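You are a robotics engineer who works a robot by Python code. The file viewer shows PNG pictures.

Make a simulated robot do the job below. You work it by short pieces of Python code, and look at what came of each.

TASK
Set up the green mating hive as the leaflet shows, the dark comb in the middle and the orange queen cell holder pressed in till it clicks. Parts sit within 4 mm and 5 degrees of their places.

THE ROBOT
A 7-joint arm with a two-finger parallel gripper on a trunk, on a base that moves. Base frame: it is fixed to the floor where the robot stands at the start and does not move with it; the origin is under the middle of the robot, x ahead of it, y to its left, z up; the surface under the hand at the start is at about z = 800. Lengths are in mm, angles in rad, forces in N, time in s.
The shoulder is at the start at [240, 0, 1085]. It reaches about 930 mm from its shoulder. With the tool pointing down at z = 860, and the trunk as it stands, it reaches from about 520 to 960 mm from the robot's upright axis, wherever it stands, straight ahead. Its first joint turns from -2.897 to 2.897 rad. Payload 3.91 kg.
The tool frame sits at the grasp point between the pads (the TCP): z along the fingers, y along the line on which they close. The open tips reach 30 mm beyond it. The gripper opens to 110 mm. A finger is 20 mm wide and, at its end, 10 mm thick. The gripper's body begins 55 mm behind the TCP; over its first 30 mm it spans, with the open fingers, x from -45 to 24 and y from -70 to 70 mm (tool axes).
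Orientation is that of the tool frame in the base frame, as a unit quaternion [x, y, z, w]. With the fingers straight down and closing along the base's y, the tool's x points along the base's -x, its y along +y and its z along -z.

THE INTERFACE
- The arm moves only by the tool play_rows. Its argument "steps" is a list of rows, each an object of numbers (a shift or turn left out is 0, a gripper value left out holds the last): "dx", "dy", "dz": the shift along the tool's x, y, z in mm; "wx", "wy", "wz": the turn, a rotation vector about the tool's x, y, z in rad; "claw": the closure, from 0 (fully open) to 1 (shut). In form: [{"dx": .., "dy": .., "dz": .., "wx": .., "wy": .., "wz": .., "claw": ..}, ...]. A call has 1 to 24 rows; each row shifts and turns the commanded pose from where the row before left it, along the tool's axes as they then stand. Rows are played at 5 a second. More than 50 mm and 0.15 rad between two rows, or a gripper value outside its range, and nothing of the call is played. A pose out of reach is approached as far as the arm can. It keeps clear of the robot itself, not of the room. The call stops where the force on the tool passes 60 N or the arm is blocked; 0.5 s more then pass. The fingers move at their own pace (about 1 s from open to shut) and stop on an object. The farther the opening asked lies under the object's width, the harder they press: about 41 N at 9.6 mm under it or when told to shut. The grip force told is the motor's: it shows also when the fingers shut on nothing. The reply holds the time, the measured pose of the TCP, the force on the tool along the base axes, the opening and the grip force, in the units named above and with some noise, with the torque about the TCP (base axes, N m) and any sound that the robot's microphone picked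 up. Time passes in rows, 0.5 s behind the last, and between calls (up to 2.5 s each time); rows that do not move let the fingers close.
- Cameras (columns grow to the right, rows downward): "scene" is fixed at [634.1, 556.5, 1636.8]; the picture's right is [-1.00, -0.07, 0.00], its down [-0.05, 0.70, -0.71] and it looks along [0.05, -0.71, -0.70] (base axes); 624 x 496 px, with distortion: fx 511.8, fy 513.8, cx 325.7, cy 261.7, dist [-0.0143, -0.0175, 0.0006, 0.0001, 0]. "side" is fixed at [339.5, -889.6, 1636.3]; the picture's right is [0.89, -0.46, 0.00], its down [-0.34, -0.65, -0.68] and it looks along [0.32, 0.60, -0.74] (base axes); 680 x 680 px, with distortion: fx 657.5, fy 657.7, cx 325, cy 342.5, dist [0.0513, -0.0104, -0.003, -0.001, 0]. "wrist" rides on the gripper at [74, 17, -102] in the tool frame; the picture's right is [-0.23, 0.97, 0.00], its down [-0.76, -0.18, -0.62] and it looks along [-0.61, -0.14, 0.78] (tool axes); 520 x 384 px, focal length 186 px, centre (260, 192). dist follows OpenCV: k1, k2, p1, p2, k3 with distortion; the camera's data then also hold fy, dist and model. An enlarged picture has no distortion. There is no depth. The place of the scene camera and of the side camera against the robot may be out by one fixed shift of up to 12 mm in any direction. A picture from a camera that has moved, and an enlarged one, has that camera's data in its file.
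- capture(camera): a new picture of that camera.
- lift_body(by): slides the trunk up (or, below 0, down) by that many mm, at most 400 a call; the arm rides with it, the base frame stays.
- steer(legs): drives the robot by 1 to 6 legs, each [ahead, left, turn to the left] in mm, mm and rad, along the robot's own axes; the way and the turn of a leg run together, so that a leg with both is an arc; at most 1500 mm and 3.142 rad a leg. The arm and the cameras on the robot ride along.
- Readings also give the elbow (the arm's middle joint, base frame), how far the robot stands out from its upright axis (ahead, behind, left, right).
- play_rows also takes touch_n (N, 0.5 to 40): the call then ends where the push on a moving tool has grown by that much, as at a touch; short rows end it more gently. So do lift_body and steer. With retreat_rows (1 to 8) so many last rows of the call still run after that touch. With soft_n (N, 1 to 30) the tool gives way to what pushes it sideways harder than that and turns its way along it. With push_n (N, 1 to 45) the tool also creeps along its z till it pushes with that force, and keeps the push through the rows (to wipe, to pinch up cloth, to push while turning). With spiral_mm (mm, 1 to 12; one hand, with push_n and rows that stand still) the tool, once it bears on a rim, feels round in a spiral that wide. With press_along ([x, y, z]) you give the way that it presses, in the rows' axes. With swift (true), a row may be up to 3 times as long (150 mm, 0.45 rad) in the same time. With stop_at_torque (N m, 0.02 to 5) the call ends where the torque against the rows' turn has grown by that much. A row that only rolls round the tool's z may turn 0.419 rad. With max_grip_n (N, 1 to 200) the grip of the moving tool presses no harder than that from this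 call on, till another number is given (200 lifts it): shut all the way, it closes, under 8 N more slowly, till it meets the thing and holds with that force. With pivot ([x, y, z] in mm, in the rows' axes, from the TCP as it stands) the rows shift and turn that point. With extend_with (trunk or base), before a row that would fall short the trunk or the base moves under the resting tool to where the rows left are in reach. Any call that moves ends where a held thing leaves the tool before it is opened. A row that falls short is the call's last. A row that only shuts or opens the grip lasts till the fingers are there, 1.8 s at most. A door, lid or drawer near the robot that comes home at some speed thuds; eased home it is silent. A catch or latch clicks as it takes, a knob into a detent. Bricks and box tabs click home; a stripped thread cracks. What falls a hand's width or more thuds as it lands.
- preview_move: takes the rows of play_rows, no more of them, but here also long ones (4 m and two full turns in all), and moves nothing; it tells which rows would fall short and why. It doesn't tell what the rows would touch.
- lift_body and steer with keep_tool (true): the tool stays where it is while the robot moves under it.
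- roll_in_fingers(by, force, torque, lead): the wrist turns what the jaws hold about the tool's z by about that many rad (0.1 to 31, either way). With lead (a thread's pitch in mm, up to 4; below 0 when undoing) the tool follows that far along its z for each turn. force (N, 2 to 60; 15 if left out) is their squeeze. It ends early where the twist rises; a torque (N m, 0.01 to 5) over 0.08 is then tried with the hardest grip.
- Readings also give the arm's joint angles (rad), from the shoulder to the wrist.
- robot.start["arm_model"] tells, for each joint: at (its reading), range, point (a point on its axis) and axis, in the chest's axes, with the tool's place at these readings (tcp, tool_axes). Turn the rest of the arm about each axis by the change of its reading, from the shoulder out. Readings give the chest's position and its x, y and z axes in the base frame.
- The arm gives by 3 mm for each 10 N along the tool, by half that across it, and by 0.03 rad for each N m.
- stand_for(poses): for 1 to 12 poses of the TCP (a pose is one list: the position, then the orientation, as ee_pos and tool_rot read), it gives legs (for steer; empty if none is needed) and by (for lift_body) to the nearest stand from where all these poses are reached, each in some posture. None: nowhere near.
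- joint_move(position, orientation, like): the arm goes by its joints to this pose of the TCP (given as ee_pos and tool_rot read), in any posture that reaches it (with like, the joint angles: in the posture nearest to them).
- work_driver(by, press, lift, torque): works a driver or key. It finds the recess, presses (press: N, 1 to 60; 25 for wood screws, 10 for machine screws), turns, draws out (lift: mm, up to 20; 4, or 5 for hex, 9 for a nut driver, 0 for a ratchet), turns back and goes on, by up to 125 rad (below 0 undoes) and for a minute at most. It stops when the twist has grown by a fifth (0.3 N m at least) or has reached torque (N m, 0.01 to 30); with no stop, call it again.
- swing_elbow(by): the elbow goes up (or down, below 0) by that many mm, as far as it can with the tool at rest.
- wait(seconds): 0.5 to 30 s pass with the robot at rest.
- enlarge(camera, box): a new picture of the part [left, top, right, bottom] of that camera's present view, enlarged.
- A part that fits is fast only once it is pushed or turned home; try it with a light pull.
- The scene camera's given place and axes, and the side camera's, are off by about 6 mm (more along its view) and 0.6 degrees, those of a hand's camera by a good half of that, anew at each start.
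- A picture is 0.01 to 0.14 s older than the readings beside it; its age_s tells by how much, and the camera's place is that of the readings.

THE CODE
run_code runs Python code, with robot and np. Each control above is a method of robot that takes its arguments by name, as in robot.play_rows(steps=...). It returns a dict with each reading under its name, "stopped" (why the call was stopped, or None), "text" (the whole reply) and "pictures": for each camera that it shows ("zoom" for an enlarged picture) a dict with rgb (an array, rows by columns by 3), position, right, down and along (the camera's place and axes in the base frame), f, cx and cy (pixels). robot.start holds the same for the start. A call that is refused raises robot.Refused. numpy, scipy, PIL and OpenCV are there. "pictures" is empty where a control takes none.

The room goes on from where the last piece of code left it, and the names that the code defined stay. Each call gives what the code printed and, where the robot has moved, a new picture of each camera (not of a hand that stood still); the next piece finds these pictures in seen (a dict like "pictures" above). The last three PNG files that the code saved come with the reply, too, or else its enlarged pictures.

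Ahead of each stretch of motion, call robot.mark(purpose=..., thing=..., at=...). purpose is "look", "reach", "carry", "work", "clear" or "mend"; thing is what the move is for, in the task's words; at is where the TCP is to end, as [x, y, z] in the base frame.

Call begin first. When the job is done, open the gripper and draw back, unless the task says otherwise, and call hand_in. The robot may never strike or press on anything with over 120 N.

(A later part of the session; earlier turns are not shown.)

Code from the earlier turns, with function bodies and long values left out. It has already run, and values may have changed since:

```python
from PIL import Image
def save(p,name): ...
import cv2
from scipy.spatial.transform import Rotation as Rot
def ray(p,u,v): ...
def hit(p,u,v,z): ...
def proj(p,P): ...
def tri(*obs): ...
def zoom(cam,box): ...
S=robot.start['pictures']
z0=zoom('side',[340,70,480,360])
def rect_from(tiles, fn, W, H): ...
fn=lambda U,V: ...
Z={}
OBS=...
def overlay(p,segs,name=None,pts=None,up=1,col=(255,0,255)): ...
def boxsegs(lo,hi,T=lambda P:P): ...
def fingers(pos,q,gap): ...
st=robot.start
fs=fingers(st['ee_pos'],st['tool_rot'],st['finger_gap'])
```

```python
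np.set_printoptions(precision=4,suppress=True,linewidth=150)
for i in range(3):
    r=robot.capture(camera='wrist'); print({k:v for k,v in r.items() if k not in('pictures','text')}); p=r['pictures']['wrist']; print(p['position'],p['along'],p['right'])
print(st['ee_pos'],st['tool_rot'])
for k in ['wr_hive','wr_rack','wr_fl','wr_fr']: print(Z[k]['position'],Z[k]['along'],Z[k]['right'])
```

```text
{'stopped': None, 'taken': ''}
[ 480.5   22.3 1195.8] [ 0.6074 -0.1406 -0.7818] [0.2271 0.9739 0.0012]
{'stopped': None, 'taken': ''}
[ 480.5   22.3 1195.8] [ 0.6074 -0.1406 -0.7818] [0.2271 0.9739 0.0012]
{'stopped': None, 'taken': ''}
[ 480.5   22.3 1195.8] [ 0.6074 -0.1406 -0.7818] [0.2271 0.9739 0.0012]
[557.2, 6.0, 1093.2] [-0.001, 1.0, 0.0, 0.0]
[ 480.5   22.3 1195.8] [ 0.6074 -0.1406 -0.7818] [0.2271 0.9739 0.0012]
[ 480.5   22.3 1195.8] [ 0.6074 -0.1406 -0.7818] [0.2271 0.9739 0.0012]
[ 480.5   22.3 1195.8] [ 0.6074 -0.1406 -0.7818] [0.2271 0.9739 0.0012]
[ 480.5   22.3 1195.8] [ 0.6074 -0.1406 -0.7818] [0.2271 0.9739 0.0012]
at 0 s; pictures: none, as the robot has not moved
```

```python
from scipy.optimize import least_squares
np.set_printoptions(precision=2,suppress=True,linewidth=150)
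def camof(name): return {'si':'side','sc':'scene','wr':'wrist'}[name[:2]]
# body axes of the camera (unzoomed): enlarged pictures share the axes
def corr(p,c):
    R=np.stack([p['right'],p['down'],p['along']],1)
    U,_,Vt=np.linalg.svd(R);R=U@Vt
    R2=R@Rot.from_rotvec(c[3:6]).as_matrix()
    q=dict(p);q['position']=np.array(p['position'])+R@c[:3];q['right'],q['down'],q['along']=R2.T
    return q
Rt=Rot.from_quat(st['tool_rot']);T0=lambda P:Rt.apply(P)+np.array(st['ee_pos'])
h=lambda u,v:((u+0.5)/2-0.5,(v+0.5)/2-0.5)
FIX=[ # picture, known 3D point, pixel, sigma px
('wr_fl',T0([10,-55,30]),h(616,79),2),('wr_fl',T0([-10,-55,30]),h(708,255),2),
('wr_fr',T0([10,55,30]),h(178,119),2),('wr_fr',T0([-10,55,30]),h(182,333),2),
('si_grip',T0([10,55,30]),(266,407),2.5),('si_grip',T0([-10,55,30]),(334,390),2.5),
('si_grip',T0([0,-63,30]),(455,628),4),
('sc_grip',T0([0,63,30]),(223,401),4),
]
# known lines: picture, P,Q, pixel
LIN=[('wr_fl',T0([-10,-55,30]),T0([-10,-55,-20]),h(515,710),2),
('wr_fr',T0([-10,55,30]),T0([-10,55,-20]),h(404,742),3),
('wr_fr',T0([10,55,30]),T0([10,55,-20]),h(565,712),2),
('wr_fl',T0([10,-55,30]),T0([10,-55,-20]),h(330,580),2)]
LEVEL=[['H00','H10','H01','H11'],['C00','C01','C10','hole'],['bl0','bl1'],['rd0','rd1'],['R11','R01','R10'],['fb0','fb1']]
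VERT=[('H00','B00')]
SHOT={}   # picture name -> shot id (pose noise)
def BA(verbose=True):
    global CAL,PT,SH
    names=list(OBS);cams=['scene','side','wrist']
    shots=sorted(set(SHOT.values()))
    X0=np.array([tri(*[(Z[c],u,v) for c,u,v in OBS[k]])[0] for k in names])
    ns=18+6*len(shots)
    sg=np.array([1,1,1,.001,.001,.001])
    def unpack(x):
        C={c:x[6*i:6*i+6]*sg for i,c in enumerate(cams)}
        Sx={s:x[18+6*i:24+6*i]*sg for i,s in enumerate(shots)}
        return C,Sx,dict(zip(names,x[ns:].reshape(-1,3)))
    def res(x,det=False):
        C,Sx,P=unpack(x);cache={}
        def cam(n):
            if n not in cache:
                c=C[camof(n)]+(Sx[SHOT[n]] if n in SHOT else 0)
                cache[n]=corr(Z[n],c)
            return cache[n]
        r=[];D=[]
        for k in names:
            for n,u,v in OBS[k]:
                e=proj(cam(n),P[k])[0]-[u,v]; r+=list(e/1.0);D.append((k,n,e))
        for n,X,uv,s in FIX:
            e=proj(cam(n),X)[0]-uv;r+=list(e/s);D.append(('fix',n,e))
        for n,A,B,uv,s in LIN:
            a,b=proj(cam(n),[A,B]);d=(b-a)/np.linalg.norm(b-a);e=d[0]*(uv[1]-a[1])-d[1]*(uv[0]-a[0]);r.append(e/s);D.append(('lin',n,np.array([e])))
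        for g in LEVEL:
            zz=np.array([P[k][2] for k in g]);r+=list((zz-zz.mean())/0.25)
        for a,b in VERT: r+=list((P[a]-P[b])[:2]/0.3)
        for c in cams:
            s=(8,10) if c!='wrist' else (3.5,5)
            r+=list(C[c][:3]/s[0])+list(C[c][3:]*1000/s[1])
        for s in shots: r+=list(Sx[s][:3]/0.4)+list(Sx[s][3:]*1000/1.0)
        return D if det else np.array(r)
    x0=np.concatenate([np.zeros(ns),X0.ravel()])
    sol=least_squares(res,x0,loss='soft_l1',f_scale=2)
    CAL,SH,PT=unpack(sol.x)
    if verbose:
        for c in cams: print(c,CAL[c][:3],np.degrees(CAL[c][3:]))
        for s in shots: print(s,SH[s][:3],np.degrees(SH[s][3:]))
        for k,n,e in res(sol.x,True):
            if np.linalg.norm(e)>1.5: print('  res',k,n,e)
        print('cost',sol.cost)
def C_(n): return corr(Z[n],CAL[camof(n)]+(SH[SHOT[n]] if n in SHOT and SHOT[n] in SH else 0))
BA()
for k in PT: print(k,PT[k])
```

```text
scene [-1.31  5.33  7.32] [0.22 0.13 0.12]
side [-1.17  0.71 16.98] [ 0.05  0.16 -0.13]
wrist [ 4.39  0.5  -2.63] [-0.    0.14 -0.49]
  res H00 wr_hive [-0.27 -3.07]
  res H10 sc_hive [-1.93 -0.3 ]
  res B00 sc_hive [-1.1  -1.07]
  res C00 wr_rack [0.39 2.27]
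  res C01 wr_rack [-1.02  2.72]
  res bl1 sc_rack [-0.76 -1.45]
  res org wr_rack [-0.2   1.86]
  res fix si_grip [-3.25  1.19]
  res fix si_grip [-2.29 -2.88]
  res fix sc_grip [2.01 0.52]
  res lin wr_fr [-1.93]
cost 31.167482298743913
H00 [584.79 -75.73 929.38]
H10 [ 710.32 -137.07  929.23]
H01 [690.28 138.41 929.36]
H11 [816.36  77.91 929.25]
B00 [584.63 -75.71 801.69]
C00 [ 577.05 -353.99  806.6 ]
C01 [ 635.66 -236.81  806.64]
C10 [ 783.07 -457.21  806.73]
hole [ 761.92 -373.65  806.8 ]
screw [ 639.04 -462.46  811.52]
bl0 [ 602.02 -527.85  918.72]
bl1 [ 697.77 -575.66  918.55]
rd1 [ 732.45 -598.38  882.55]
rd0 [ 710.54 -642.28  882.33]
org [ 675.27 -500.09  857.84]
R11 [ 568.86 -119.88  835.77]
R01 [411.29 -75.02 835.78]
R10 [ 496.87 -372.81  835.75]
fb0 [806.76 197.48 902.18]
fb1 [853.74 161.53 902.14]
at 0 s; pictures: none, as the robot has not moved
```

```python
def setframe():
    global HC,TH,A_,B_
    HC=np.mean([PT[k] for k in('H00','H10','H01','H11')],0);HC[2]=0
    b=PT['H01']-PT['H00']+PT['H11']-PT['H10']
    TH=np.arctan2(-b[0],b[1]);A_=np.array([np.cos(TH),np.sin(TH),0]);B_=np.array([-np.sin(TH),np.cos(TH),0])
setframe()
def W(P):
    P=np.array(P,float);return HC+P[...,0:1]*A_+P[...,1:2]*B_+P[...,2:3]*np.array([0,0,1.])
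def Hf(X):
    X=np.array(X,float)-HC;return np.stack([X@A_,X@B_,X[...,2]],-1)
print(HC,np.degrees(TH))
for k in PT: print(k,Hf(PT[k]))
print('side cam',Hf(C_('si_hive')['position']),'scene',Hf(C_('sc_hive')['position']))
Z['si_run']=zoom('side',[280,232,350,302]); save(Z['si_run'],'a.png')
Z['si_in']=zoom('side',[215,168,328,281]); save(Z['si_in'],'b.png')
Z['sc_in']=zoom('scene',[236,265,356,361]); 
overlay(Z['sc_in'],[],'c.png',up=2);
```

```text
[700.44   0.88   0.  ] -26.240941513460193
H00 [ -69.86 -119.85  929.38]
H10 [  69.86 -119.37  929.23]
H01 [-69.92 118.86 929.36]
H11 [ 69.92 120.35 929.25]
B00 [ -70.01 -119.9   801.69]
C00 [  46.23 -372.85  806.6 ]
C01 [  46.99 -241.84  806.64]
C10 [ 276.66 -374.35  806.73]
hole [ 220.74 -308.75  806.8 ]
screw [ 149.8  -442.73  811.52]
bl0 [ 145.5  -517.76  918.72]
bl1 [ 252.53 -518.3   918.55]
rd1 [ 293.68 -523.35  882.55]
rd0 [ 293.44 -572.42  882.33]
org [ 198.93 -460.47  857.84]
R11 [ -64.62 -166.5   835.77]
R01 [-225.79 -195.92  835.78]
R10 [ -17.36 -425.19  835.75]
fb0 [  8.44 223.34 902.18]
fb1 [ 66.48 211.87 902.14]
side cam [  69.09 -947.29 1623.33] scene [-303.31  468.45 1627.86]
at 0 s; pictures: a.png, b.png, c.png
```

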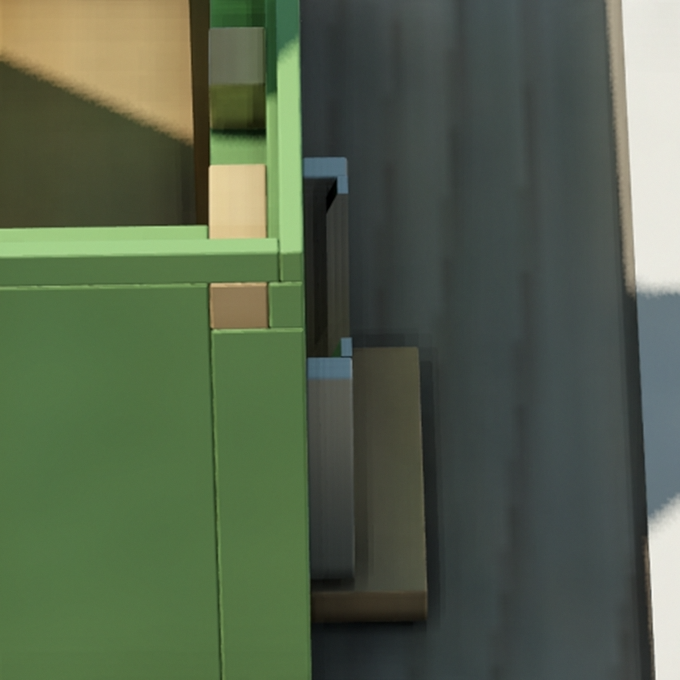

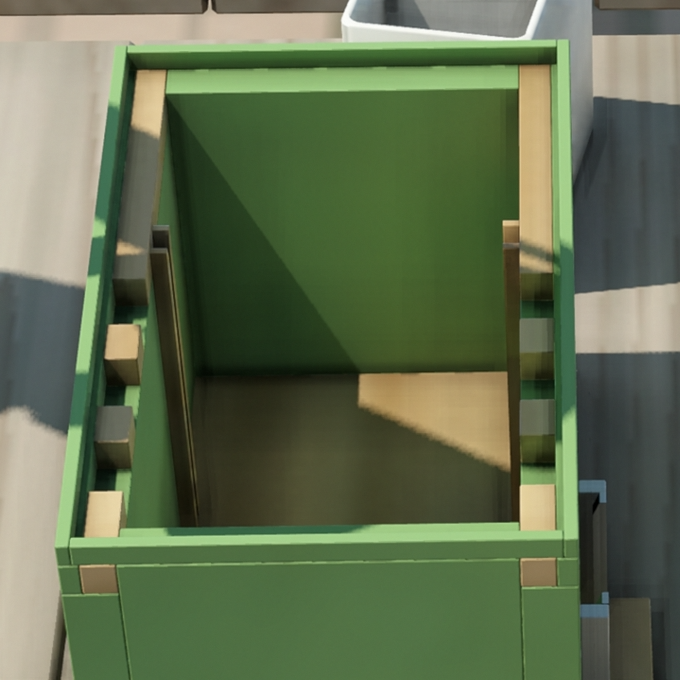

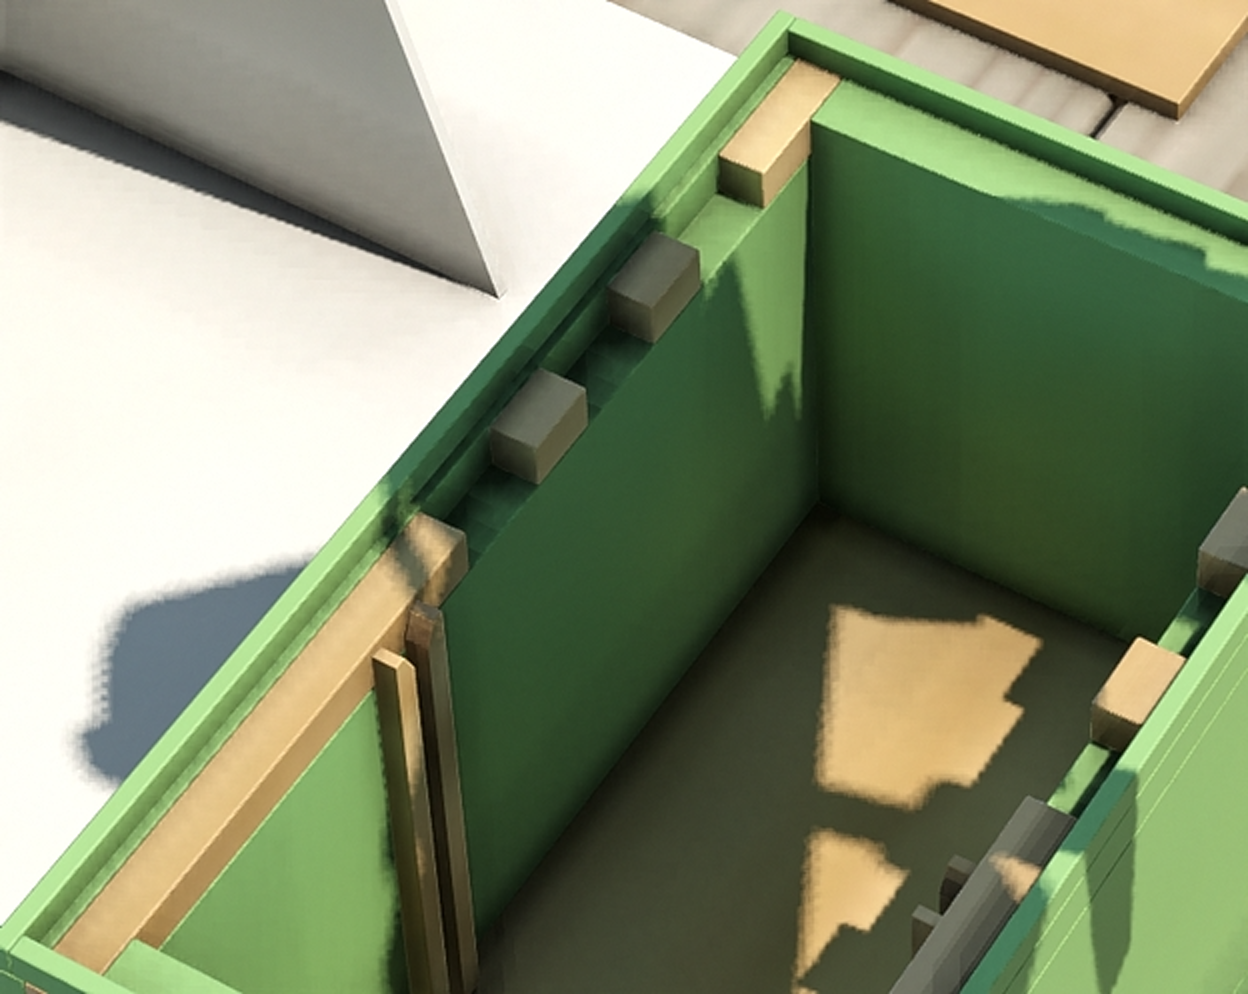

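```python
def hH(n,u,v,ax,val):
    p=C_(n) if isinstance(n,str) else n
    o,d=ray(p,u,v);o=Hf(o);d=np.array([d@A_,d@B_,d[2]]);i='abz'.index(ax)
    return o+d*(val-o[i])/d[i]
def tH(*obs):
    X,r=tri(*[(C_(n),u,v) for n,u,v in obs]);return Hf(X),np.array(r)
print('block0 end',tH(('sc_in',*h(762,174)),('si_in',520,485)))
print('block1 far end',tH(('sc_in',*h(652,308)),('si_in',520,399)), 'near',tH(('sc_in',*h(700,250)),('si_in',520,431)))
print('block2 far end',tH(('sc_in',*h(536,449)),('si_in',520,318)), 'near',tH(('sc_in',*h(586,388)),('si_in',520,349)))
print('block3',tH(('sc_in',*h(466,532)),('si_in',520,273)))
print('strip2',tH(('sc_in',*h(399,670)),('si_in',503,220)))
for nm,uv in dict(b0=(762,174),b0b=(762,207),b1a=(700,250),b1b=(652,308),b1bb=(652,343),b2a=(586,388),b2b=(536,449),b3=(466,532),corner=(812,121),floor=(819,500),s1a=(419,603),s1b=(409,613),s2a=(383,648),s2b=(373,657),end=(133,940)).items():
    print(nm,hH('sc_in',*h(*uv),'a',55))
print('side, z=921')
for uv in [(520,485),(520,431),(520,399),(520,349),(520,318),(520,273),(553,273),(519,88),(166,94),(122,491),(88,491),(132,406),(129,437),(140,324),(137,353),(143,279),(92,527),(520,522)]:
    print(uv,hH('si_in',*uv,'z',921))
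print('strips z=918')
for uv in [(503,220),(519,220),(503,227),(503,243),(503,249),(154,226),(169,226),(153,232),(151,249),(167,249),(151,254)]:
    print(uv,hH('si_in',*uv,'z',918))
print('runners')
for z in (845,850,855,860):
    print(z,[hH('si_run',*uv,'z',z) for uv in [(347,157),(337,177),(347,193),(352,338),(341,357),(353,378)]])
for z in (807,809,811):
    print('board',z,[hH('si_run',*uv,'z',z) for uv in [(418,347),(427,591),(354,581)]])
print('board bottom',hH('si_run',427,620,'z',801.7), 'hive B10', hH('si_hive',476,651,'z',801.7))
```

```text
block0 end (array([ 54.76, -88.32, 922.8 ]), array([0.35, 0.35]))
block1 far end (array([ 54.7 , -50.55, 923.  ]), array([0.22, 0.22])) near (array([ 54.51, -66.04, 923.78]), array([0.01, 0.01]))
block2 far end (array([ 54.73, -12.92, 922.92]), array([0.19, 0.19])) near (array([ 54.58, -28.49, 923.61]), array([0.04, 0.04]))
block3 (array([ 54.82,   8.62, 923.01]), array([0.26, 0.26]))
strip2 (array([ 49.45,  37.61, 920.92]), array([0.07, 0.07]))
b0 [ 55.   -88.1  923.07]
b0b [ 55.   -87.74 914.59]
b1a [ 55.   -66.75 922.85]
b1b [ 55.   -50.63 922.89]
b1bb [ 55.   -50.03 914.1 ]
b2a [ 55.   -29.   922.88]
b2b [ 55.   -13.01 922.77]
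b3 [ 55.     8.75 923.21]
corner [  55.   -105.68  921.11]
floor [  55.   -105.05  813.01]
s1a [ 55.    23.45 919.86]
s1b [ 55.    26.4  920.37]
s2a [ 55.    34.27 919.56]
s2b [ 55.    37.14 920.3 ]
end [ 55.   104.53 922.17]
side, z=921
(520, 485) [ 54.4  -86.32 921.  ]
(520, 431) [ 54.44 -62.55 921.  ]
(520, 399) [ 54.46 -48.13 921.  ]
(520, 349) [ 54.49 -25.08 921.  ]
(520, 318) [ 54.52 -10.47 921.  ]
(520, 273) [ 54.55  11.19 921.  ]
(553, 273) [ 64.24  10.99 921.  ]
(519, 88) [ 54.38 106.41 921.  ]
(166, 94) [-54.74 105.4  921.  ]
(122, 491) [-55.59 -86.55 921.  ]
(88, 491) [-64.98 -86.35 921.  ]
(132, 406) [-55.26 -48.96 921.  ]
(129, 437) [-55.2  -62.88 921.  ]
(140, 324) [-55.4 -11.  921. ]
(137, 353) [-55.4  -24.62 921.  ]
(143, 279) [-55.89  10.59 921.  ]
(92, 527) [ -62.77 -101.81  921.  ]
(520, 522) [  54.38 -102.22  921.  ]
strips z=918
(503, 220) [ 49.44  41.75 918.  ]
(519, 220) [ 54.23  41.65 918.  ]
(503, 227) [ 49.44  38.22 918.  ]
(503, 243) [ 49.45  30.21 918.  ]
(503, 249) [ 49.46  27.23 918.  ]
(154, 226) [-54.79  40.9  918.  ]
(169, 226) [-50.31  40.81 918.  ]
(153, 232) [-54.91  37.89 918.  ]
(151, 249) [-54.98  29.42 918.  ]
(167, 249) [-50.24  29.32 918.  ]
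(151, 254) [-54.83  26.93 918.  ]
runners
845 [array([ 79.22,   8.68, 845.  ]), array([ 77.22,   2.75, 845.  ]), array([ 79.05,  -2.03, 845.  ]), array([ 79.3 , -43.93, 845.  ]), array([ 77.18, -49.23, 845.  ]), array([ 79.29, -55.15, 845.  ])]
850 [array([ 79.16,   2.54, 850.  ]), array([ 77.17,  -3.35, 850.  ]), array([ 78.98,  -8.11, 850.  ]), array([ 79.23, -49.74, 850.  ]), array([ 77.12, -55.  , 850.  ]), array([ 79.23, -60.88, 850.  ])]
855 [array([ 79.09,  -3.6 , 855.  ]), array([ 77.12,  -9.45, 855.  ]), array([ 78.92, -14.18, 855.  ]), array([ 79.17, -55.54, 855.  ]), array([ 77.07, -60.77, 855.  ]), array([ 79.16, -66.61, 855.  ])]
860 [array([ 79.03,  -9.75, 860.  ]), array([ 77.07, -15.56, 860.  ]), array([ 78.86, -20.25, 860.  ]), array([ 79.1 , -61.34, 860.  ]), array([ 77.02, -66.54, 860.  ]), array([ 79.1 , -72.34, 860.  ])]
board 807 [array([ 92.56,  -2.77, 807.  ]), array([ 92.6 , -72.04, 807.  ]), array([ 79.01, -69.01, 807.  ])]
board 809 [array([ 92.5 ,  -5.08, 809.  ]), array([ 92.54, -74.19, 809.  ]), array([ 78.99, -71.16, 809.  ])]
board 811 [array([ 92.44,  -7.39, 811.  ]), array([ 92.48, -76.33, 811.  ]), array([ 78.96, -73.31, 811.  ])]
board bottom [ 92.55 -74.29 801.7 ] hive B10 [  70.45 -119.51  801.7 ]
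at 0 s; pictures: none, as the robot has not moved
```

```python
def avgzoom(cam,box,n=6):
    ps=[zoom(cam,box) for i in range(n)];p=dict(ps[0]);p['rgb']=np.mean([q['rgb'] for q in ps],0);return p
def boost(p,g=0.6,k=1.0):
    q=dict(p);q['rgb']=np.clip(255*(np.asarray(p['rgb'],float)*k/255)**g,0,255);return q
Z['si_run2']=avgzoom('side',[298,243,342,287]); save(boost(Z['si_run2'],0.7,1.6),'a.png')
Z['si_red']=avgzoom('side',[455,483,535,563]); save(boost(Z['si_red'],0.9),'b.png')
Z['sc_red']=avgzoom('scene',[305,140,365,188]); overlay(boost(Z['sc_red'],0.8),[],'c.png',up=1.5);
```

```text
at 0 s; pictures: a.png, b.png, c.png
```

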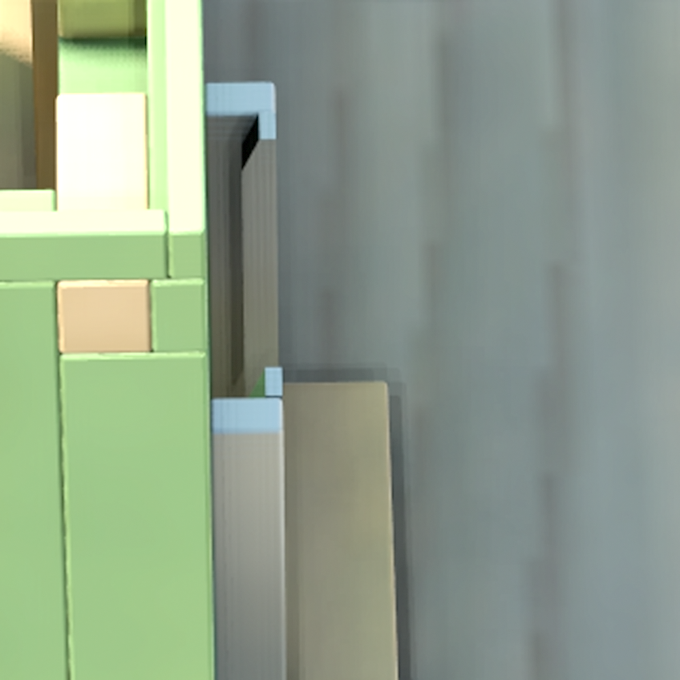

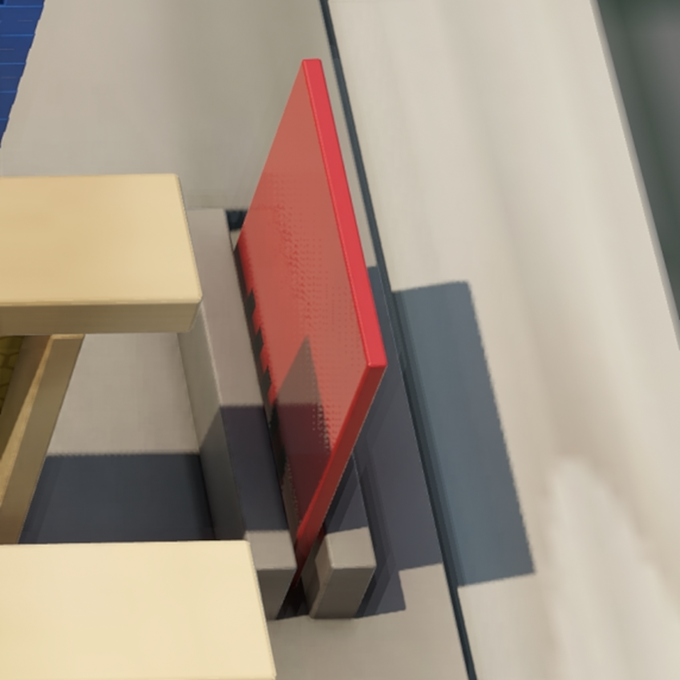

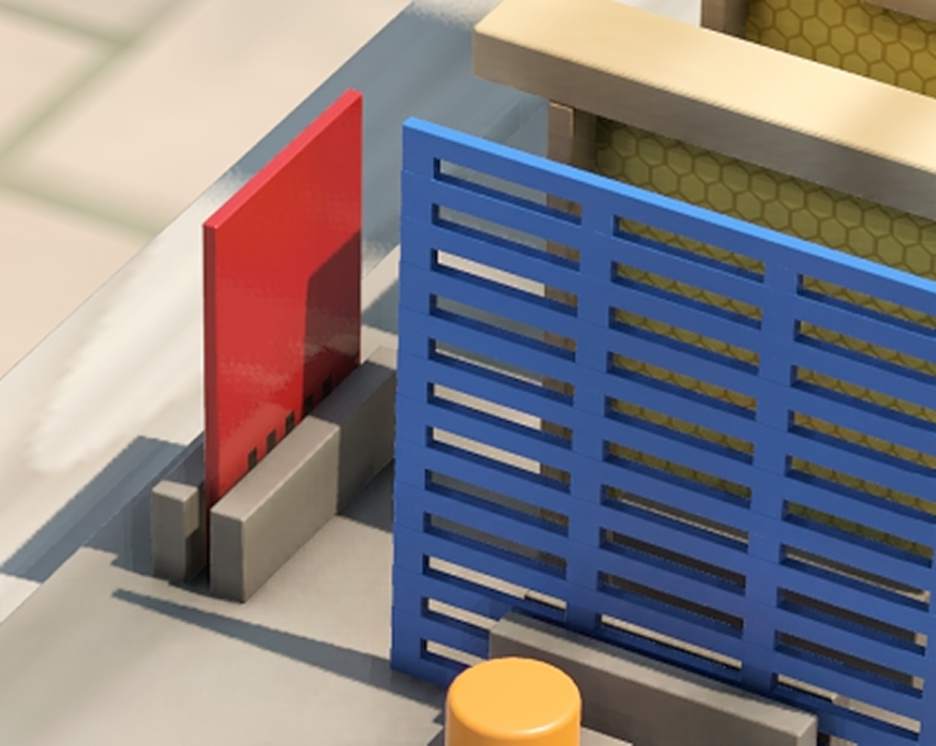

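```python
Z['si_hand']=zoom('side',[50,0,250,200]); Z['sc_hand']=zoom('scene',[300,105,520,315])
Z['sc_leaf']=zoom('scene',[60,160,390,425])
g=[T0(np.array([[x,0,30],[x,0,-250.]])) for x in(-75,-50,0,50)]+[T0(np.array([[-75,0,z],[100,0,z]],float)) for z in (0,-55,-100,-150,-200)]
overlay(C_('si_hand'),g,'a.png',up=1.5);overlay(C_('sc_hand'),g,'b.png',up=2);overlay(C_('sc_leaf'),[],'c.png',up=2);
```

```text
at 0 s; pictures: a.png, b.png, c.png
```

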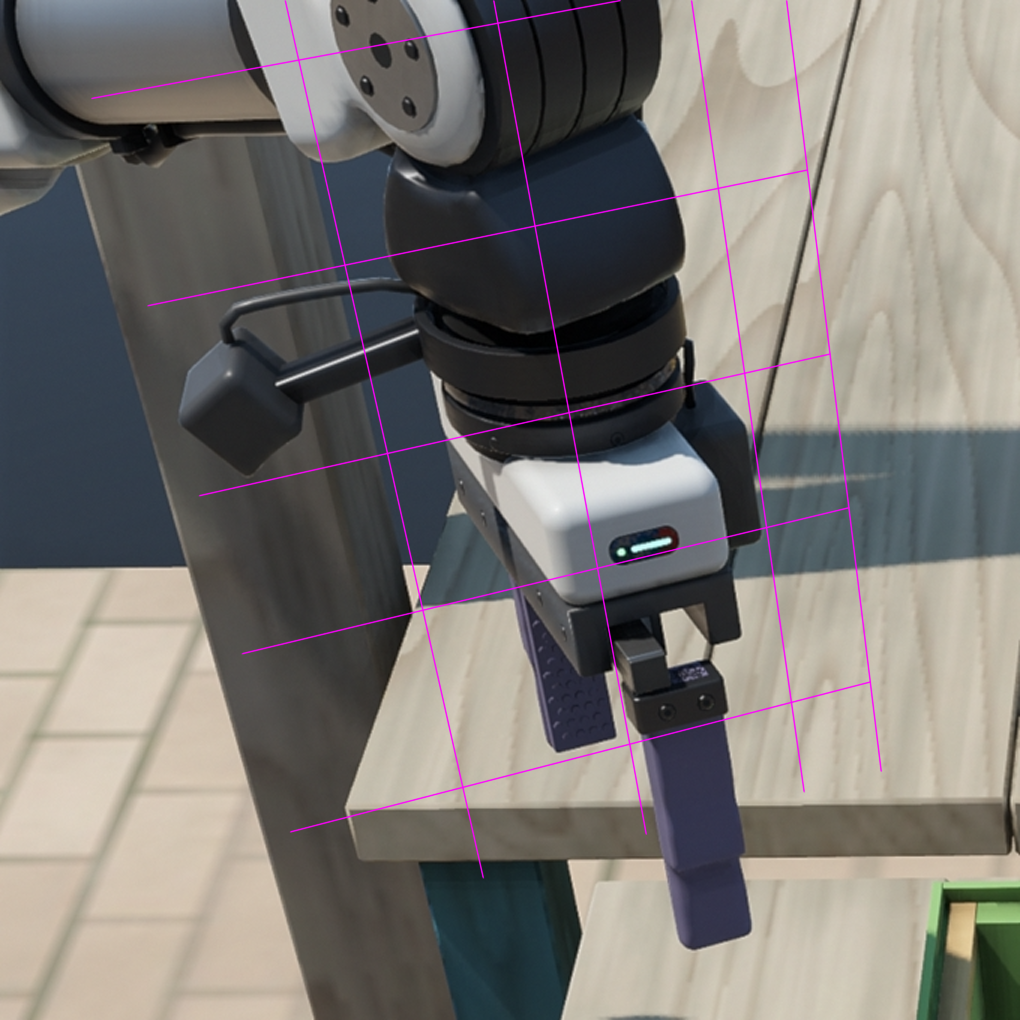

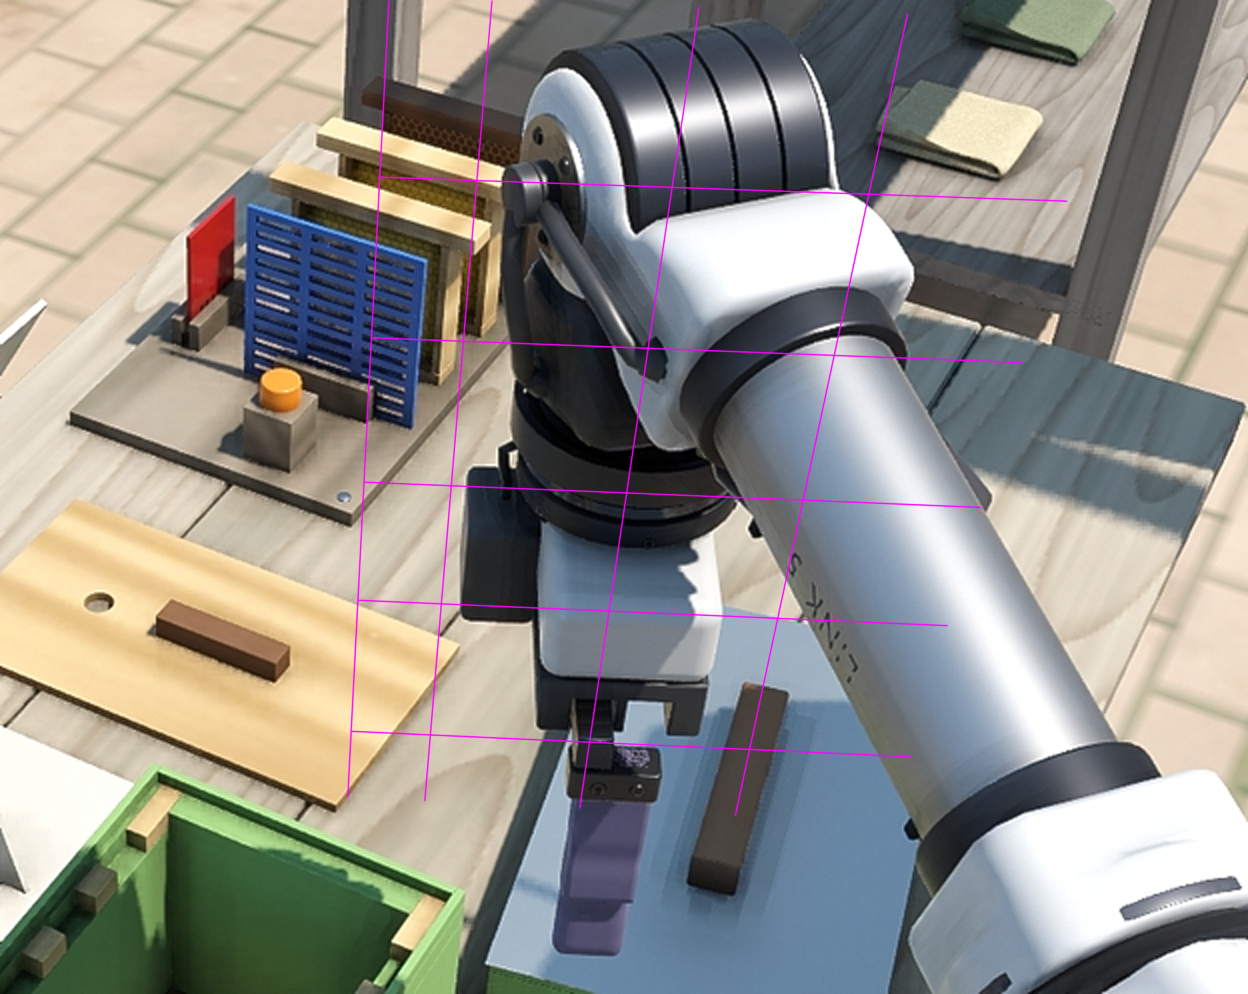

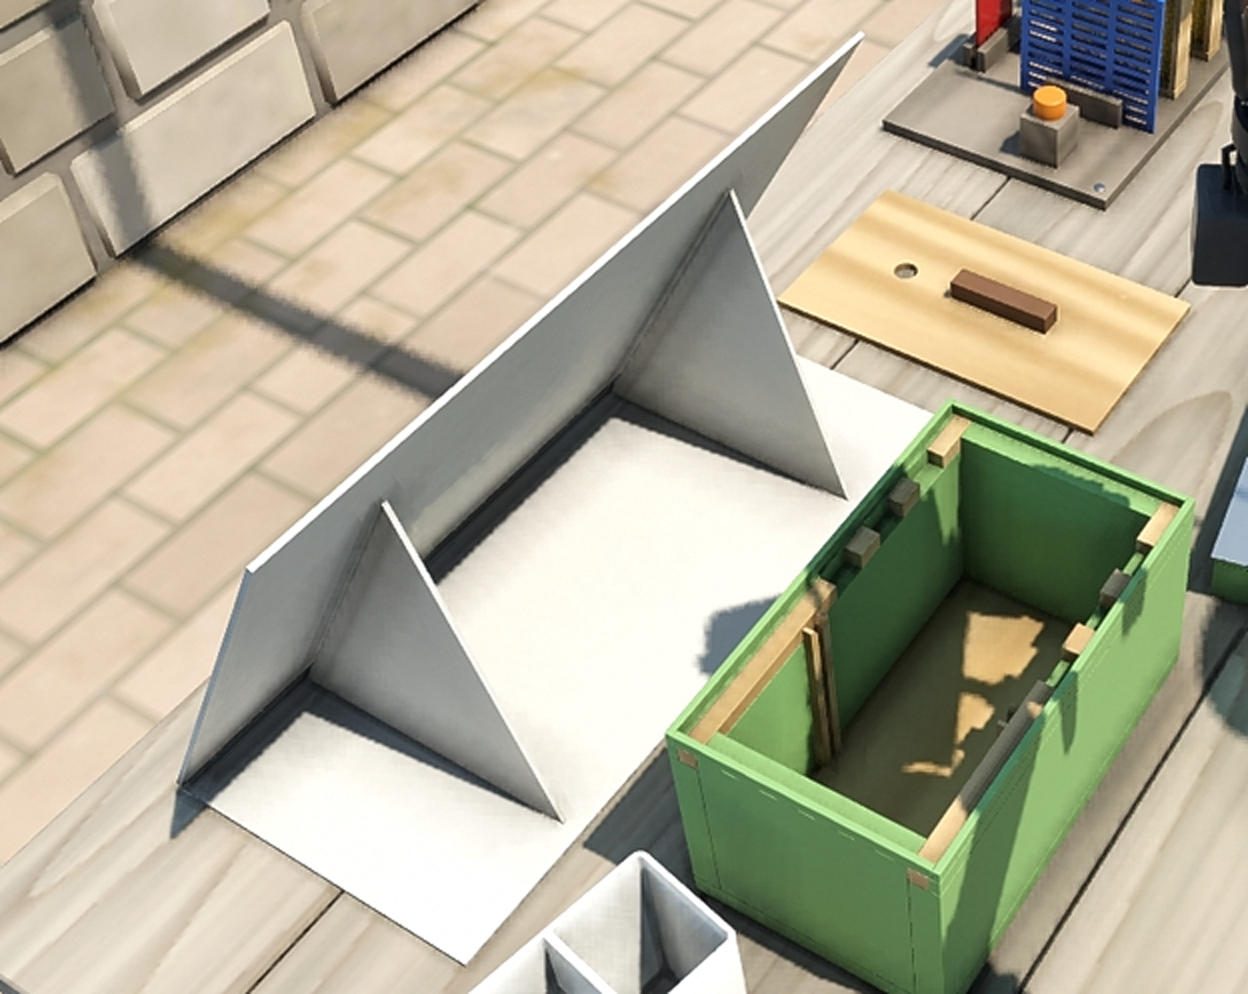

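```python
Z['si_leaf']=z0
h15=lambda u,v:((u+0.5)/1.5-0.5,(v+0.5)/1.5-0.5)
print('leaf top near',tH(('sc_leaf',*h(864,37)),('si_leaf',277,358)),'far',tH(('sc_leaf',*h(255,572)),('si_leaf',238,26)))
print('gusset foot',tH(('sc_leaf',*h(847,498)),('si_leaf',208,572)),'top',hH('sc_leaf',*h(732,190),'b',-125))
print('red',tH(('sc_red',*h15(216,226)),('si_red',303,60)),tH(('sc_red',*h15(204,223)),('si_red',320,59)),tH(('sc_red',*h15(362,94)),('si_red',367,367)),tH(('sc_red',*h15(350,89)),('si_red',386,366)))
print('rack top corner',tH(('sc_rack',89,346),('si_rack1',578,92)),tH(('sc_rack',358,445),('si_rack1',14,101)))
print('red holder',hH('sc_red',*h15(244,519),'a',284),hH('sc_red',*h15(244,602),'z',810), hH('sc_red',*h15(209,594),'z',810))
print('blue bottom',hH('sc_rack',415,362,'b',-516.5),hH('sc_rack',256,307,'b',-516.5))
print('blue top',tH(('sc_red',*h15(403,125)),('si_rack1',467,142)))
print('frame1',tH(('sc_rack',279,120),('si_rack1',523,287)),tH(('sc_rack',476,182),('si_rack1',44,296)),tH(('sc_rack',491,166),('si_rack1',47,365)),tH(('sc_rack',295,106),('si_rack1',537,356)))
print('frame2',tH(('sc_rack',325,79),('si_rack1',561,482)),tH(('sc_rack',339,64),('si_rack1',576,557)))
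print('frame3',tH(('sc_rack',368,39),('si_rack2',514,341)),tH(('sc_rack',382,26),('si_rack2',529,412)))
zf=920
for n,pts in (('si_rack1',[(44,296),(523,287),(537,356),(47,365),(58,493),(561,482),(576,557),(62,568)]),('si_rack2',[(47,351),(514,341),(529,412),(49,422)])):
    print([hH(n,*p,'z',zf) for p in pts])
print('frame body',[hH('sc_rack',*p,'b',-558) for p in[(441,321),(446,190),(476,195)]])
print('feeder',[hH('sc_feed',*p,'z',902.2) for p in[(352,32),(470,131),(229,358),(111,236)]])
print('feeder bottom',[hH('sc_feed',*p,'z',801.7) for p in[(493,277),(277,482)]])
print('bar',[hH('sc_feed',*p,'z',902.2) for p in[(236,136),(242,131),(355,237),(348,243)]], hH('sc_feed',261,204,'b',215))
print('cover handle',tH(('sc_cover',257,198),('si_cover',379,262)),tH(('sc_cover',383,248),('si_cover',201,265)),tH(('sc_cover',398,231),('si_cover',201,296)),tH(('sc_cover',273,181),('si_cover',381,293)))
print('roof handle',tH(('sc_roof',264,263),('si_roof',320,142)),tH(('sc_roof',311,269),('si_roof',265,149)),tH(('sc_roof',356,110),('si_roof',283,390)),tH(('sc_roof',314,103),('si_roof',343,380)))
```

```text
leaf top near (array([ 171.82, -208.76, 1063.61]), array([0.77, 0.77])) far (array([ 177.69,  206.42, 1063.95]), array([1., 1.]))
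gusset foot (array([ 145.32, -125.73,  804.61]), array([0.71, 0.71])) top [ 201.94 -125.   1009.85]
red (array([ 292.41, -523.08,  882.49]), array([0., 0.])) (array([ 294.86, -522.99,  882.41]), array([0.14, 0.14])) (array([ 292.12, -572.24,  881.79]), array([0.03, 0.03])) (array([ 294.68, -572.31,  882.01]), array([0.09, 0.09]))
rack top corner (array([ 319.  , -433.74,  810.19]), array([0.45, 0.45])) (array([ 140.04, -432.39,  809.82]), array([0.01, 0.01]))
red holder [ 284.   -517.42  829.24] [ 285.42 -519.56  810.  ] [ 291.94 -518.54  810.  ]
blue bottom [ 147.25 -516.5   809.33] [ 253.46 -516.5   809.72]
blue top (array([ 252.83, -516.87,  918.1 ]), array([0.12, 0.12]))
frame1 (array([ 262.1 , -557.58,  912.44]), array([0.27, 0.27])) (array([ 135.53, -556.96,  912.06]), array([0.42, 0.42])) (array([ 135.24, -576.43,  911.65]), array([0.74, 0.74])) (array([ 262.36, -577.  ,  911.44]), array([0.22, 0.22]))
frame2 (array([ 261.71, -611.92,  911.7 ]), array([0.04, 0.04])) (array([ 262.24, -631.32,  911.51]), array([0.44, 0.44]))
frame3 (array([ 261.78, -666.86,  911.  ]), array([0.04, 0.04])) (array([ 262.07, -685.75,  910.52]), array([0.01, 0.01]))
[array([ 134.39, -561.46,  920.  ]), array([ 259.77, -561.84,  920.  ]), array([ 259.82, -581.54,  920.  ]), array([ 133.76, -581.05,  920.  ]), array([ 133.98, -615.69,  920.  ]), array([ 259.51, -615.82,  920.  ]), array([ 259.51, -635.26,  920.  ]), array([ 133.51, -635.  ,  920.  ])]
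[array([ 133.99, -670.06,  920.  ]), array([ 259.3 , -670.42,  920.  ]), array([ 259.51, -689.22,  920.  ]), array([ 133.04, -688.72,  920.  ])]
frame body [array([ 151.21, -558.  ,  810.75]), array([ 154.3, -558. ,  900.3]), array([ 135.75, -558.  ,  903.07])]
feeder [array([ 57.38, 159.86, 902.2 ]), array([ -2.55, 170.64, 902.2 ]), array([ 17.36, 275.76, 902.2 ]), array([ 79.07, 262.98, 902.2 ])]
feeder bottom [array([ -4.13, 174.67, 801.7 ]), array([ 17.77, 275.53, 801.7 ])]
bar [array([ 66.75, 213.03, 902.2 ]), array([ 66.19, 210.48, 902.2 ]), array([  7.83, 222.1 , 902.2 ]), array([  8.54, 224.99, 902.2 ])] [ 62.49 215.   861.05]
cover handle (array([ 181.77, -300.97,  821.02]), array([0.23, 0.23])) (array([ 112.45, -300.57,  820.88]), array([0.16, 0.16])) (array([ 112.17, -315.15,  820.06]), array([0.48, 0.48])) (array([ 181.53, -315.81,  820.48]), array([0.03, 0.03]))
roof handle (array([-120.86, -250.5 ,  854.73]), array([0.52, 0.52])) (array([-141.7 , -255.84,  856.99]), array([0.15, 0.15])) (array([-120.73, -371.82,  855.53]), array([0.23, 0.23])) (array([ -99.94, -367.07,  854.5 ]), array([0.08, 0.08]))
at 0 s; pictures: none, as the robot has not moved
```

```python
def ORI(phi,tilt=0,roll=0):
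    # phi: heading of tool x in the table frame (deg); tilt: the hand's back leans to tool -x (deg)
    an=TH+np.radians(phi);x=np.array([np.cos(an),np.sin(an),0]);z=np.array([0,0,-1.]);y=np.cross(z,x)
    return Rot.from_matrix(np.stack([x,y,z],1))*Rot.from_rotvec([np.radians(roll),np.radians(tilt),0])
print(ORI(180,5).apply([0,0,-1])@A_)
def pose(P,R): return [float(v) for v in list(W(P))+list(R.as_quat())]
PS={'slide':pose([302,-547.7,897],ORI(180,5)),'slide_up':pose([302,-547.7,960],ORI(180,5)),'slide_in':pose([84,-39.5,900],ORI(180,5)),
'feed':pose([37.5,217.5,910],ORI(169)),'feed_up':pose([37.5,217.5,1060],ORI(169)),'feed_in':pose([0,71,925],ORI(90)),
'dark':pose([198.7,-676,930],ORI(180)),'dark_up':pose([198.7,-676,1060],ORI(180)),'cover':pose([147,-308,838],ORI(180)),
'roof':pose([-120.8,-311,868],ORI(100)),'roof_up':pose([-120.8,-311,1030],ORI(100)),'roof_on':pose([0,0,970],ORI(90))}
r=robot.stand_for(poses=list(PS.values()));print(r['text'])
for ks in (['slide','slide_up','slide_in','feed','feed_up','feed_in','dark','dark_up','cover'],['roof','roof_up','roof_on'],['slide'],['dark']):
    print(ks,robot.stand_for(poses=[PS[k] for k in ks])['text'])
print(Hf([0,0,0]),Hf([240,0,0]))
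Z['sc_base']=zoom('scene',[404,250,624,496]);save(Z['sc_base'],'a.png')
Z['si_base']=zoom('side',[0,300,260,680]);save(Z['si_base'],'b.png')
for uv in [(120,160),(137,300),(100,470),(40,678)]: print('edge',hH(corr(S['side'],CAL['side']),*uv,'z',801.7))
```

```text
0.08715574274765818
legs: None
by: None
['slide', 'slide_up', 'slide_in', 'feed', 'feed_up', 'feed_in', 'dark', 'dark_up', 'cover'] legs: [[225.0, -75.0, 0.0], [0.0, 0.0, -0.524]]
by: 0.0
['roof', 'roof_up', 'roof_on'] legs: []
by: 0.0
['slide'] legs: [[150.0, -150.0, 0.0], [0.0, 0.0, -0.262]]
by: 0.0
['dark'] legs: [[150.0, -150.0, 0.0], [0.0, 0.0, -0.262]]
by: 0.0
[-627.86 -310.49    0.  ] [-412.6  -204.37    0.  ]
edge [-354.6   377.78  801.7 ]
edge [-243.2   -78.43  801.7 ]
edge [-236.76 -430.87  801.7 ]
edge [-246.35 -703.33  801.7 ]
at 0 s; pictures: scene, wrist, side, a.png, b.png
```

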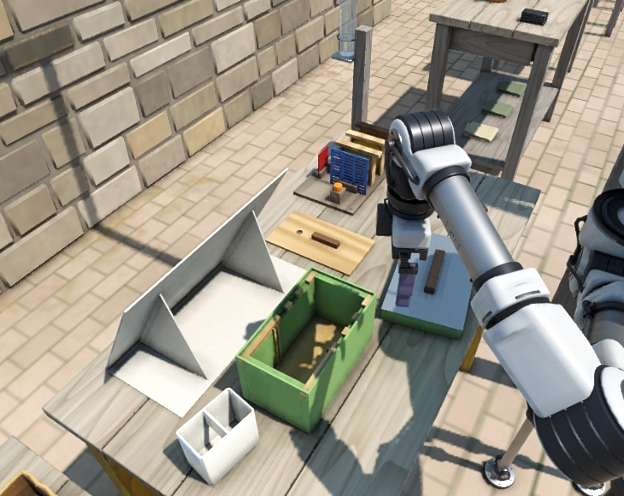

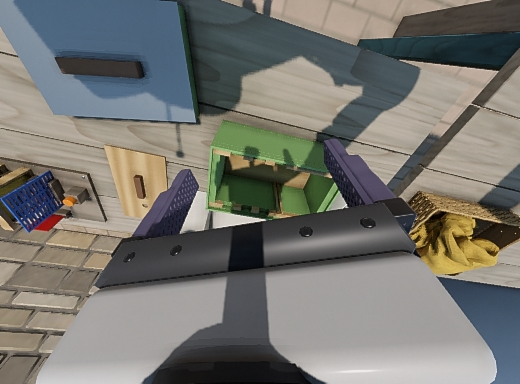

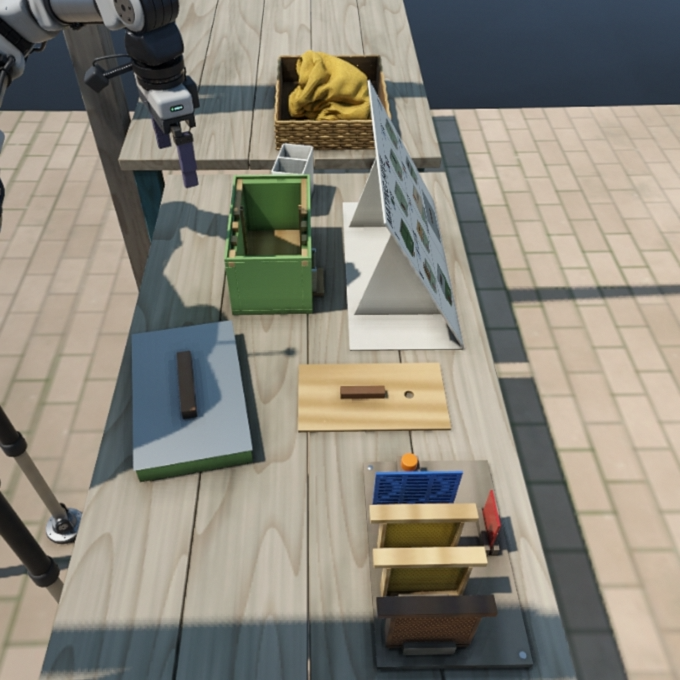

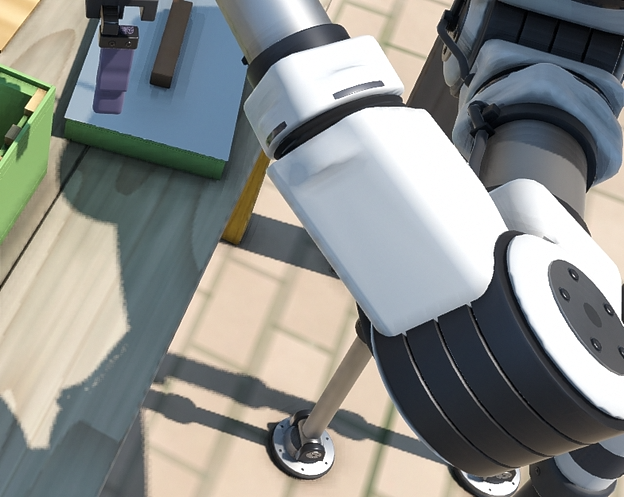

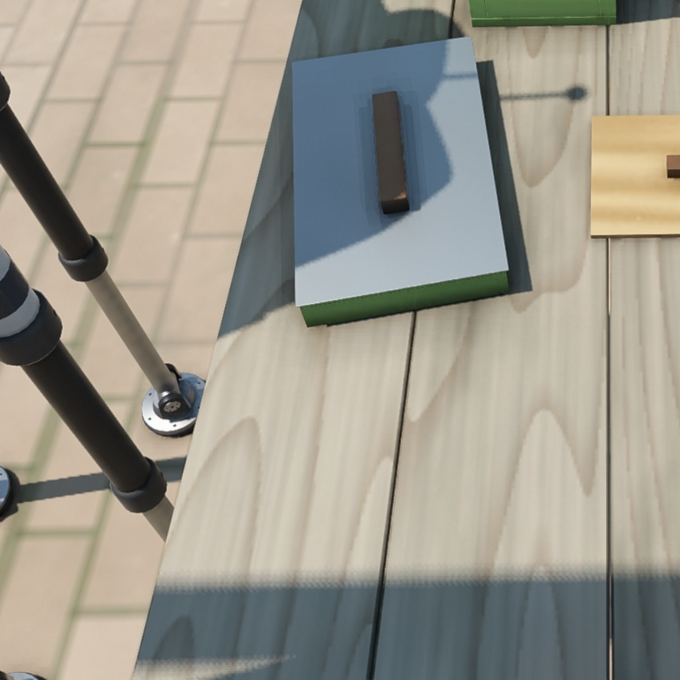

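```python
sc=corr(S['scene'],CAL['scene']);si=corr(S['side'],CAL['side'])
print('foot',hit(sc,499,472,10),hit(sc,565,490,10),hit(si,65,527,10),'table leg',hH(sc,468,370,'z',0),hH(sc,468,370,'a',-225))
print('edge',[hH(sc,*p,'z',801.7) for p in[(540,190),(490,300),(420,450),(45,412)]])
AM=robot.start['arm_model']
q0=np.array(AM['at']);JP=np.array(AM['point']);JA=np.array(AM['axis']);JA/=np.linalg.norm(JA,axis=1)[:,None];RG=np.array(AM['range'])
def fk(q):
    R=np.eye(3);t=np.zeros(3);pts=[]
    for i in range(7):
        pts.append(R@JP[i]+t)
        Ri=Rot.from_rotvec(JA[i]*(q[i]-q0[i])).as_matrix();ti=JP[i]-Ri@JP[i]
        t=R@ti+t;R=R@Ri
    return R@np.array(AM['tcp'])+t,R@np.array(AM['tool_axes']).T,np.array(pts)
def ik(P,Rr,base,qi,zc=1085.4):
    Rb=Rot.from_rotvec([0,0,base[2]]);c=np.array([base[0],base[1],0])+Rb.apply([140,0,zc])
    Pl=Rb.inv().apply(np.array(P)-c);Rl=(Rb.inv()*Rr)
    def f(q):
        p,R,_=fk(q);return np.r_[p-Pl,200*(Rot.from_matrix(R)*Rl.inv()).as_rotvec(),0.5*(q-qi)]
    s=least_squares(f,np.clip(qi,RG[:,0]+1e-3,RG[:,1]-1e-3),bounds=(RG[:,0],RG[:,1]))
    return s.x,np.linalg.norm(s.fun[:6]),Hf(c+Rb.apply(fk(s.x)[2][3]))
for ba,bb,hd in [(-545,-310,0),(-530,-300,0)]:
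    X=W([ba,bb,0]);base=(X[0],X[1],TH+np.radians(hd));print(base)
    for k,v in PS.items():
        q,e,el=ik(v[:3],Rot.from_quat(v[3:]),base,q0);print(k,q,round(e,1),el)
```

```text
foot [ 129.51 -169.24   10.  ] [ -67.87 -123.88   10.  ] [128.8  166.68  10.  ] table leg [-223.54 -730.3     0.  ] [-225.   -708.37   29.79]
edge [array([-244.53, -782.82,  801.7 ]), array([-245.77, -332.53,  801.7 ]), array([-245.07,   51.99,  801.7 ]), array([359.55, 323.57, 801.7 ])]
(np.float64(74.53700006479778), np.float64(-36.20024066991155), np.float64(-0.4579908282331443))
slide [-0.13  1.58  1.54  0.98  1.52  1.66  2.28] 0.0 [  56.53 -300.   1089.86]
slide_up [-0.11  1.67  1.5   0.95  1.47  1.74  2.29] 0.0 [  54.79 -305.22 1122.17]
slide_in [-1.51  1.58  1.53  1.85  1.52  1.69  2.8 ] 0.0 [-248.99   47.29 1090.64]
feed [-1.67  1.96  1.94  1.67  1.57  1.1   3.  ] 102.9 [-305.2    29.23 1210.87]
feed_up [-1.7   1.79  1.38  1.54  1.57  1.68  3.  ] 120.7 [-316.82   41.64 1169.27]
feed_in [-1.55  2.16  2.57  1.63  2.86 -0.8   2.95] 158.0 [-279.16    4.5  1262.17]
dark [0.   1.64 1.53 1.25 1.52 1.63 1.89] 0.0 [  54.08 -345.35 1110.63]
dark_up [0.05 1.82 1.44 1.12 1.39 1.79 1.94] 0.0 [  40.2  -362.19 1179.94]
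cover [-1.    1.51  1.64  1.98  1.66  1.53  2.16] 0.0 [ -80.65  -27.44 1060.  ]
roof [-1.16  1.22  1.53  2.57  1.51  2.01  3.  ] 66.3 [-136.76  -14.65  961.76]
roof_up [-1.14  1.49  0.87  2.57  0.9   2.01  2.97] 27.5 [-128.84    5.82 1078.42]
roof_on [-2.01  2.16  2.08  2.3   2.86  0.    3.  ] 185.1 [-409.31  -18.6  1272.56]
(np.float64(92.41260879742285), np.float64(-33.86301743750556), np.float64(-0.4579908282331443))
slide [-0.14  1.58  1.54  1.05  1.51  1.66  2.23] 0.0 [  71.36 -285.14 1089.5 ]
slide_up [-0.13  1.67  1.5   1.02  1.46  1.74  2.23] 0.0 [  69.69 -289.89 1122.04]
slide_in [-1.55  1.58  1.53  1.92  1.52  1.69  2.77] 0.0 [-245.87   58.96 1089.88]
feed [-1.71  1.97  1.92  1.72  1.57  1.12  3.  ] 99.4 [-303.06   38.39 1212.46]
feed_up [-1.73  1.75  1.33  1.57  1.57  1.74  3.  ] 116.5 [-310.73   53.59 1158.66]
feed_in [-1.58  2.16  2.57  1.67  2.86 -0.79  2.97] 162.7 [-272.69   15.08 1262.17]
dark [0.01 1.64 1.53 1.29 1.52 1.63 1.84] 0.0 [  68.64 -339.34 1110.88]
dark_up [0.06 1.83 1.44 1.15 1.38 1.79 1.89] 0.0 [  54.48 -355.13 1180.87]
cover [-1.    1.51  1.64  2.03  1.66  1.53  2.11] 0.0 [ -66.71  -16.65 1059.44]
roof [-1.14  1.2   1.54  2.57  1.49  2.01  3.  ] 73.4 [-118.11   -9.77  954.84]
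roof_up [-1.08  1.5   0.85  2.57  0.85  2.01  2.89] 36.8 [ -95.23    4.76 1082.13]
roof_on [-2.06  2.16  2.05  2.38  2.86  0.08  3.  ] 186.0 [-407.92  -14.23 1273.16]
at 0 s; pictures: none, as the robot has not moved
```

```python
segs=[np.array([[129,s*168,z] for z in np.linspace(10,1000,12)]) for s in(1,-1)]
an=np.linspace(-1.5,1.5,30)
segs+=[np.stack([r*np.cos(an),r*np.sin(an),0*an+z],1) for r,z in((340,0),(290,800))]
a=overlay(sc,segs,'a.png',up=2);b=overlay(si,segs,'b.png',up=1.5)
Z['wr_top']=zoom('wrist',[200,0,520,120]);save(Z['wr_top'],'c.png')
```

```text
at 0 s; pictures: a.png, b.png, c.png
```

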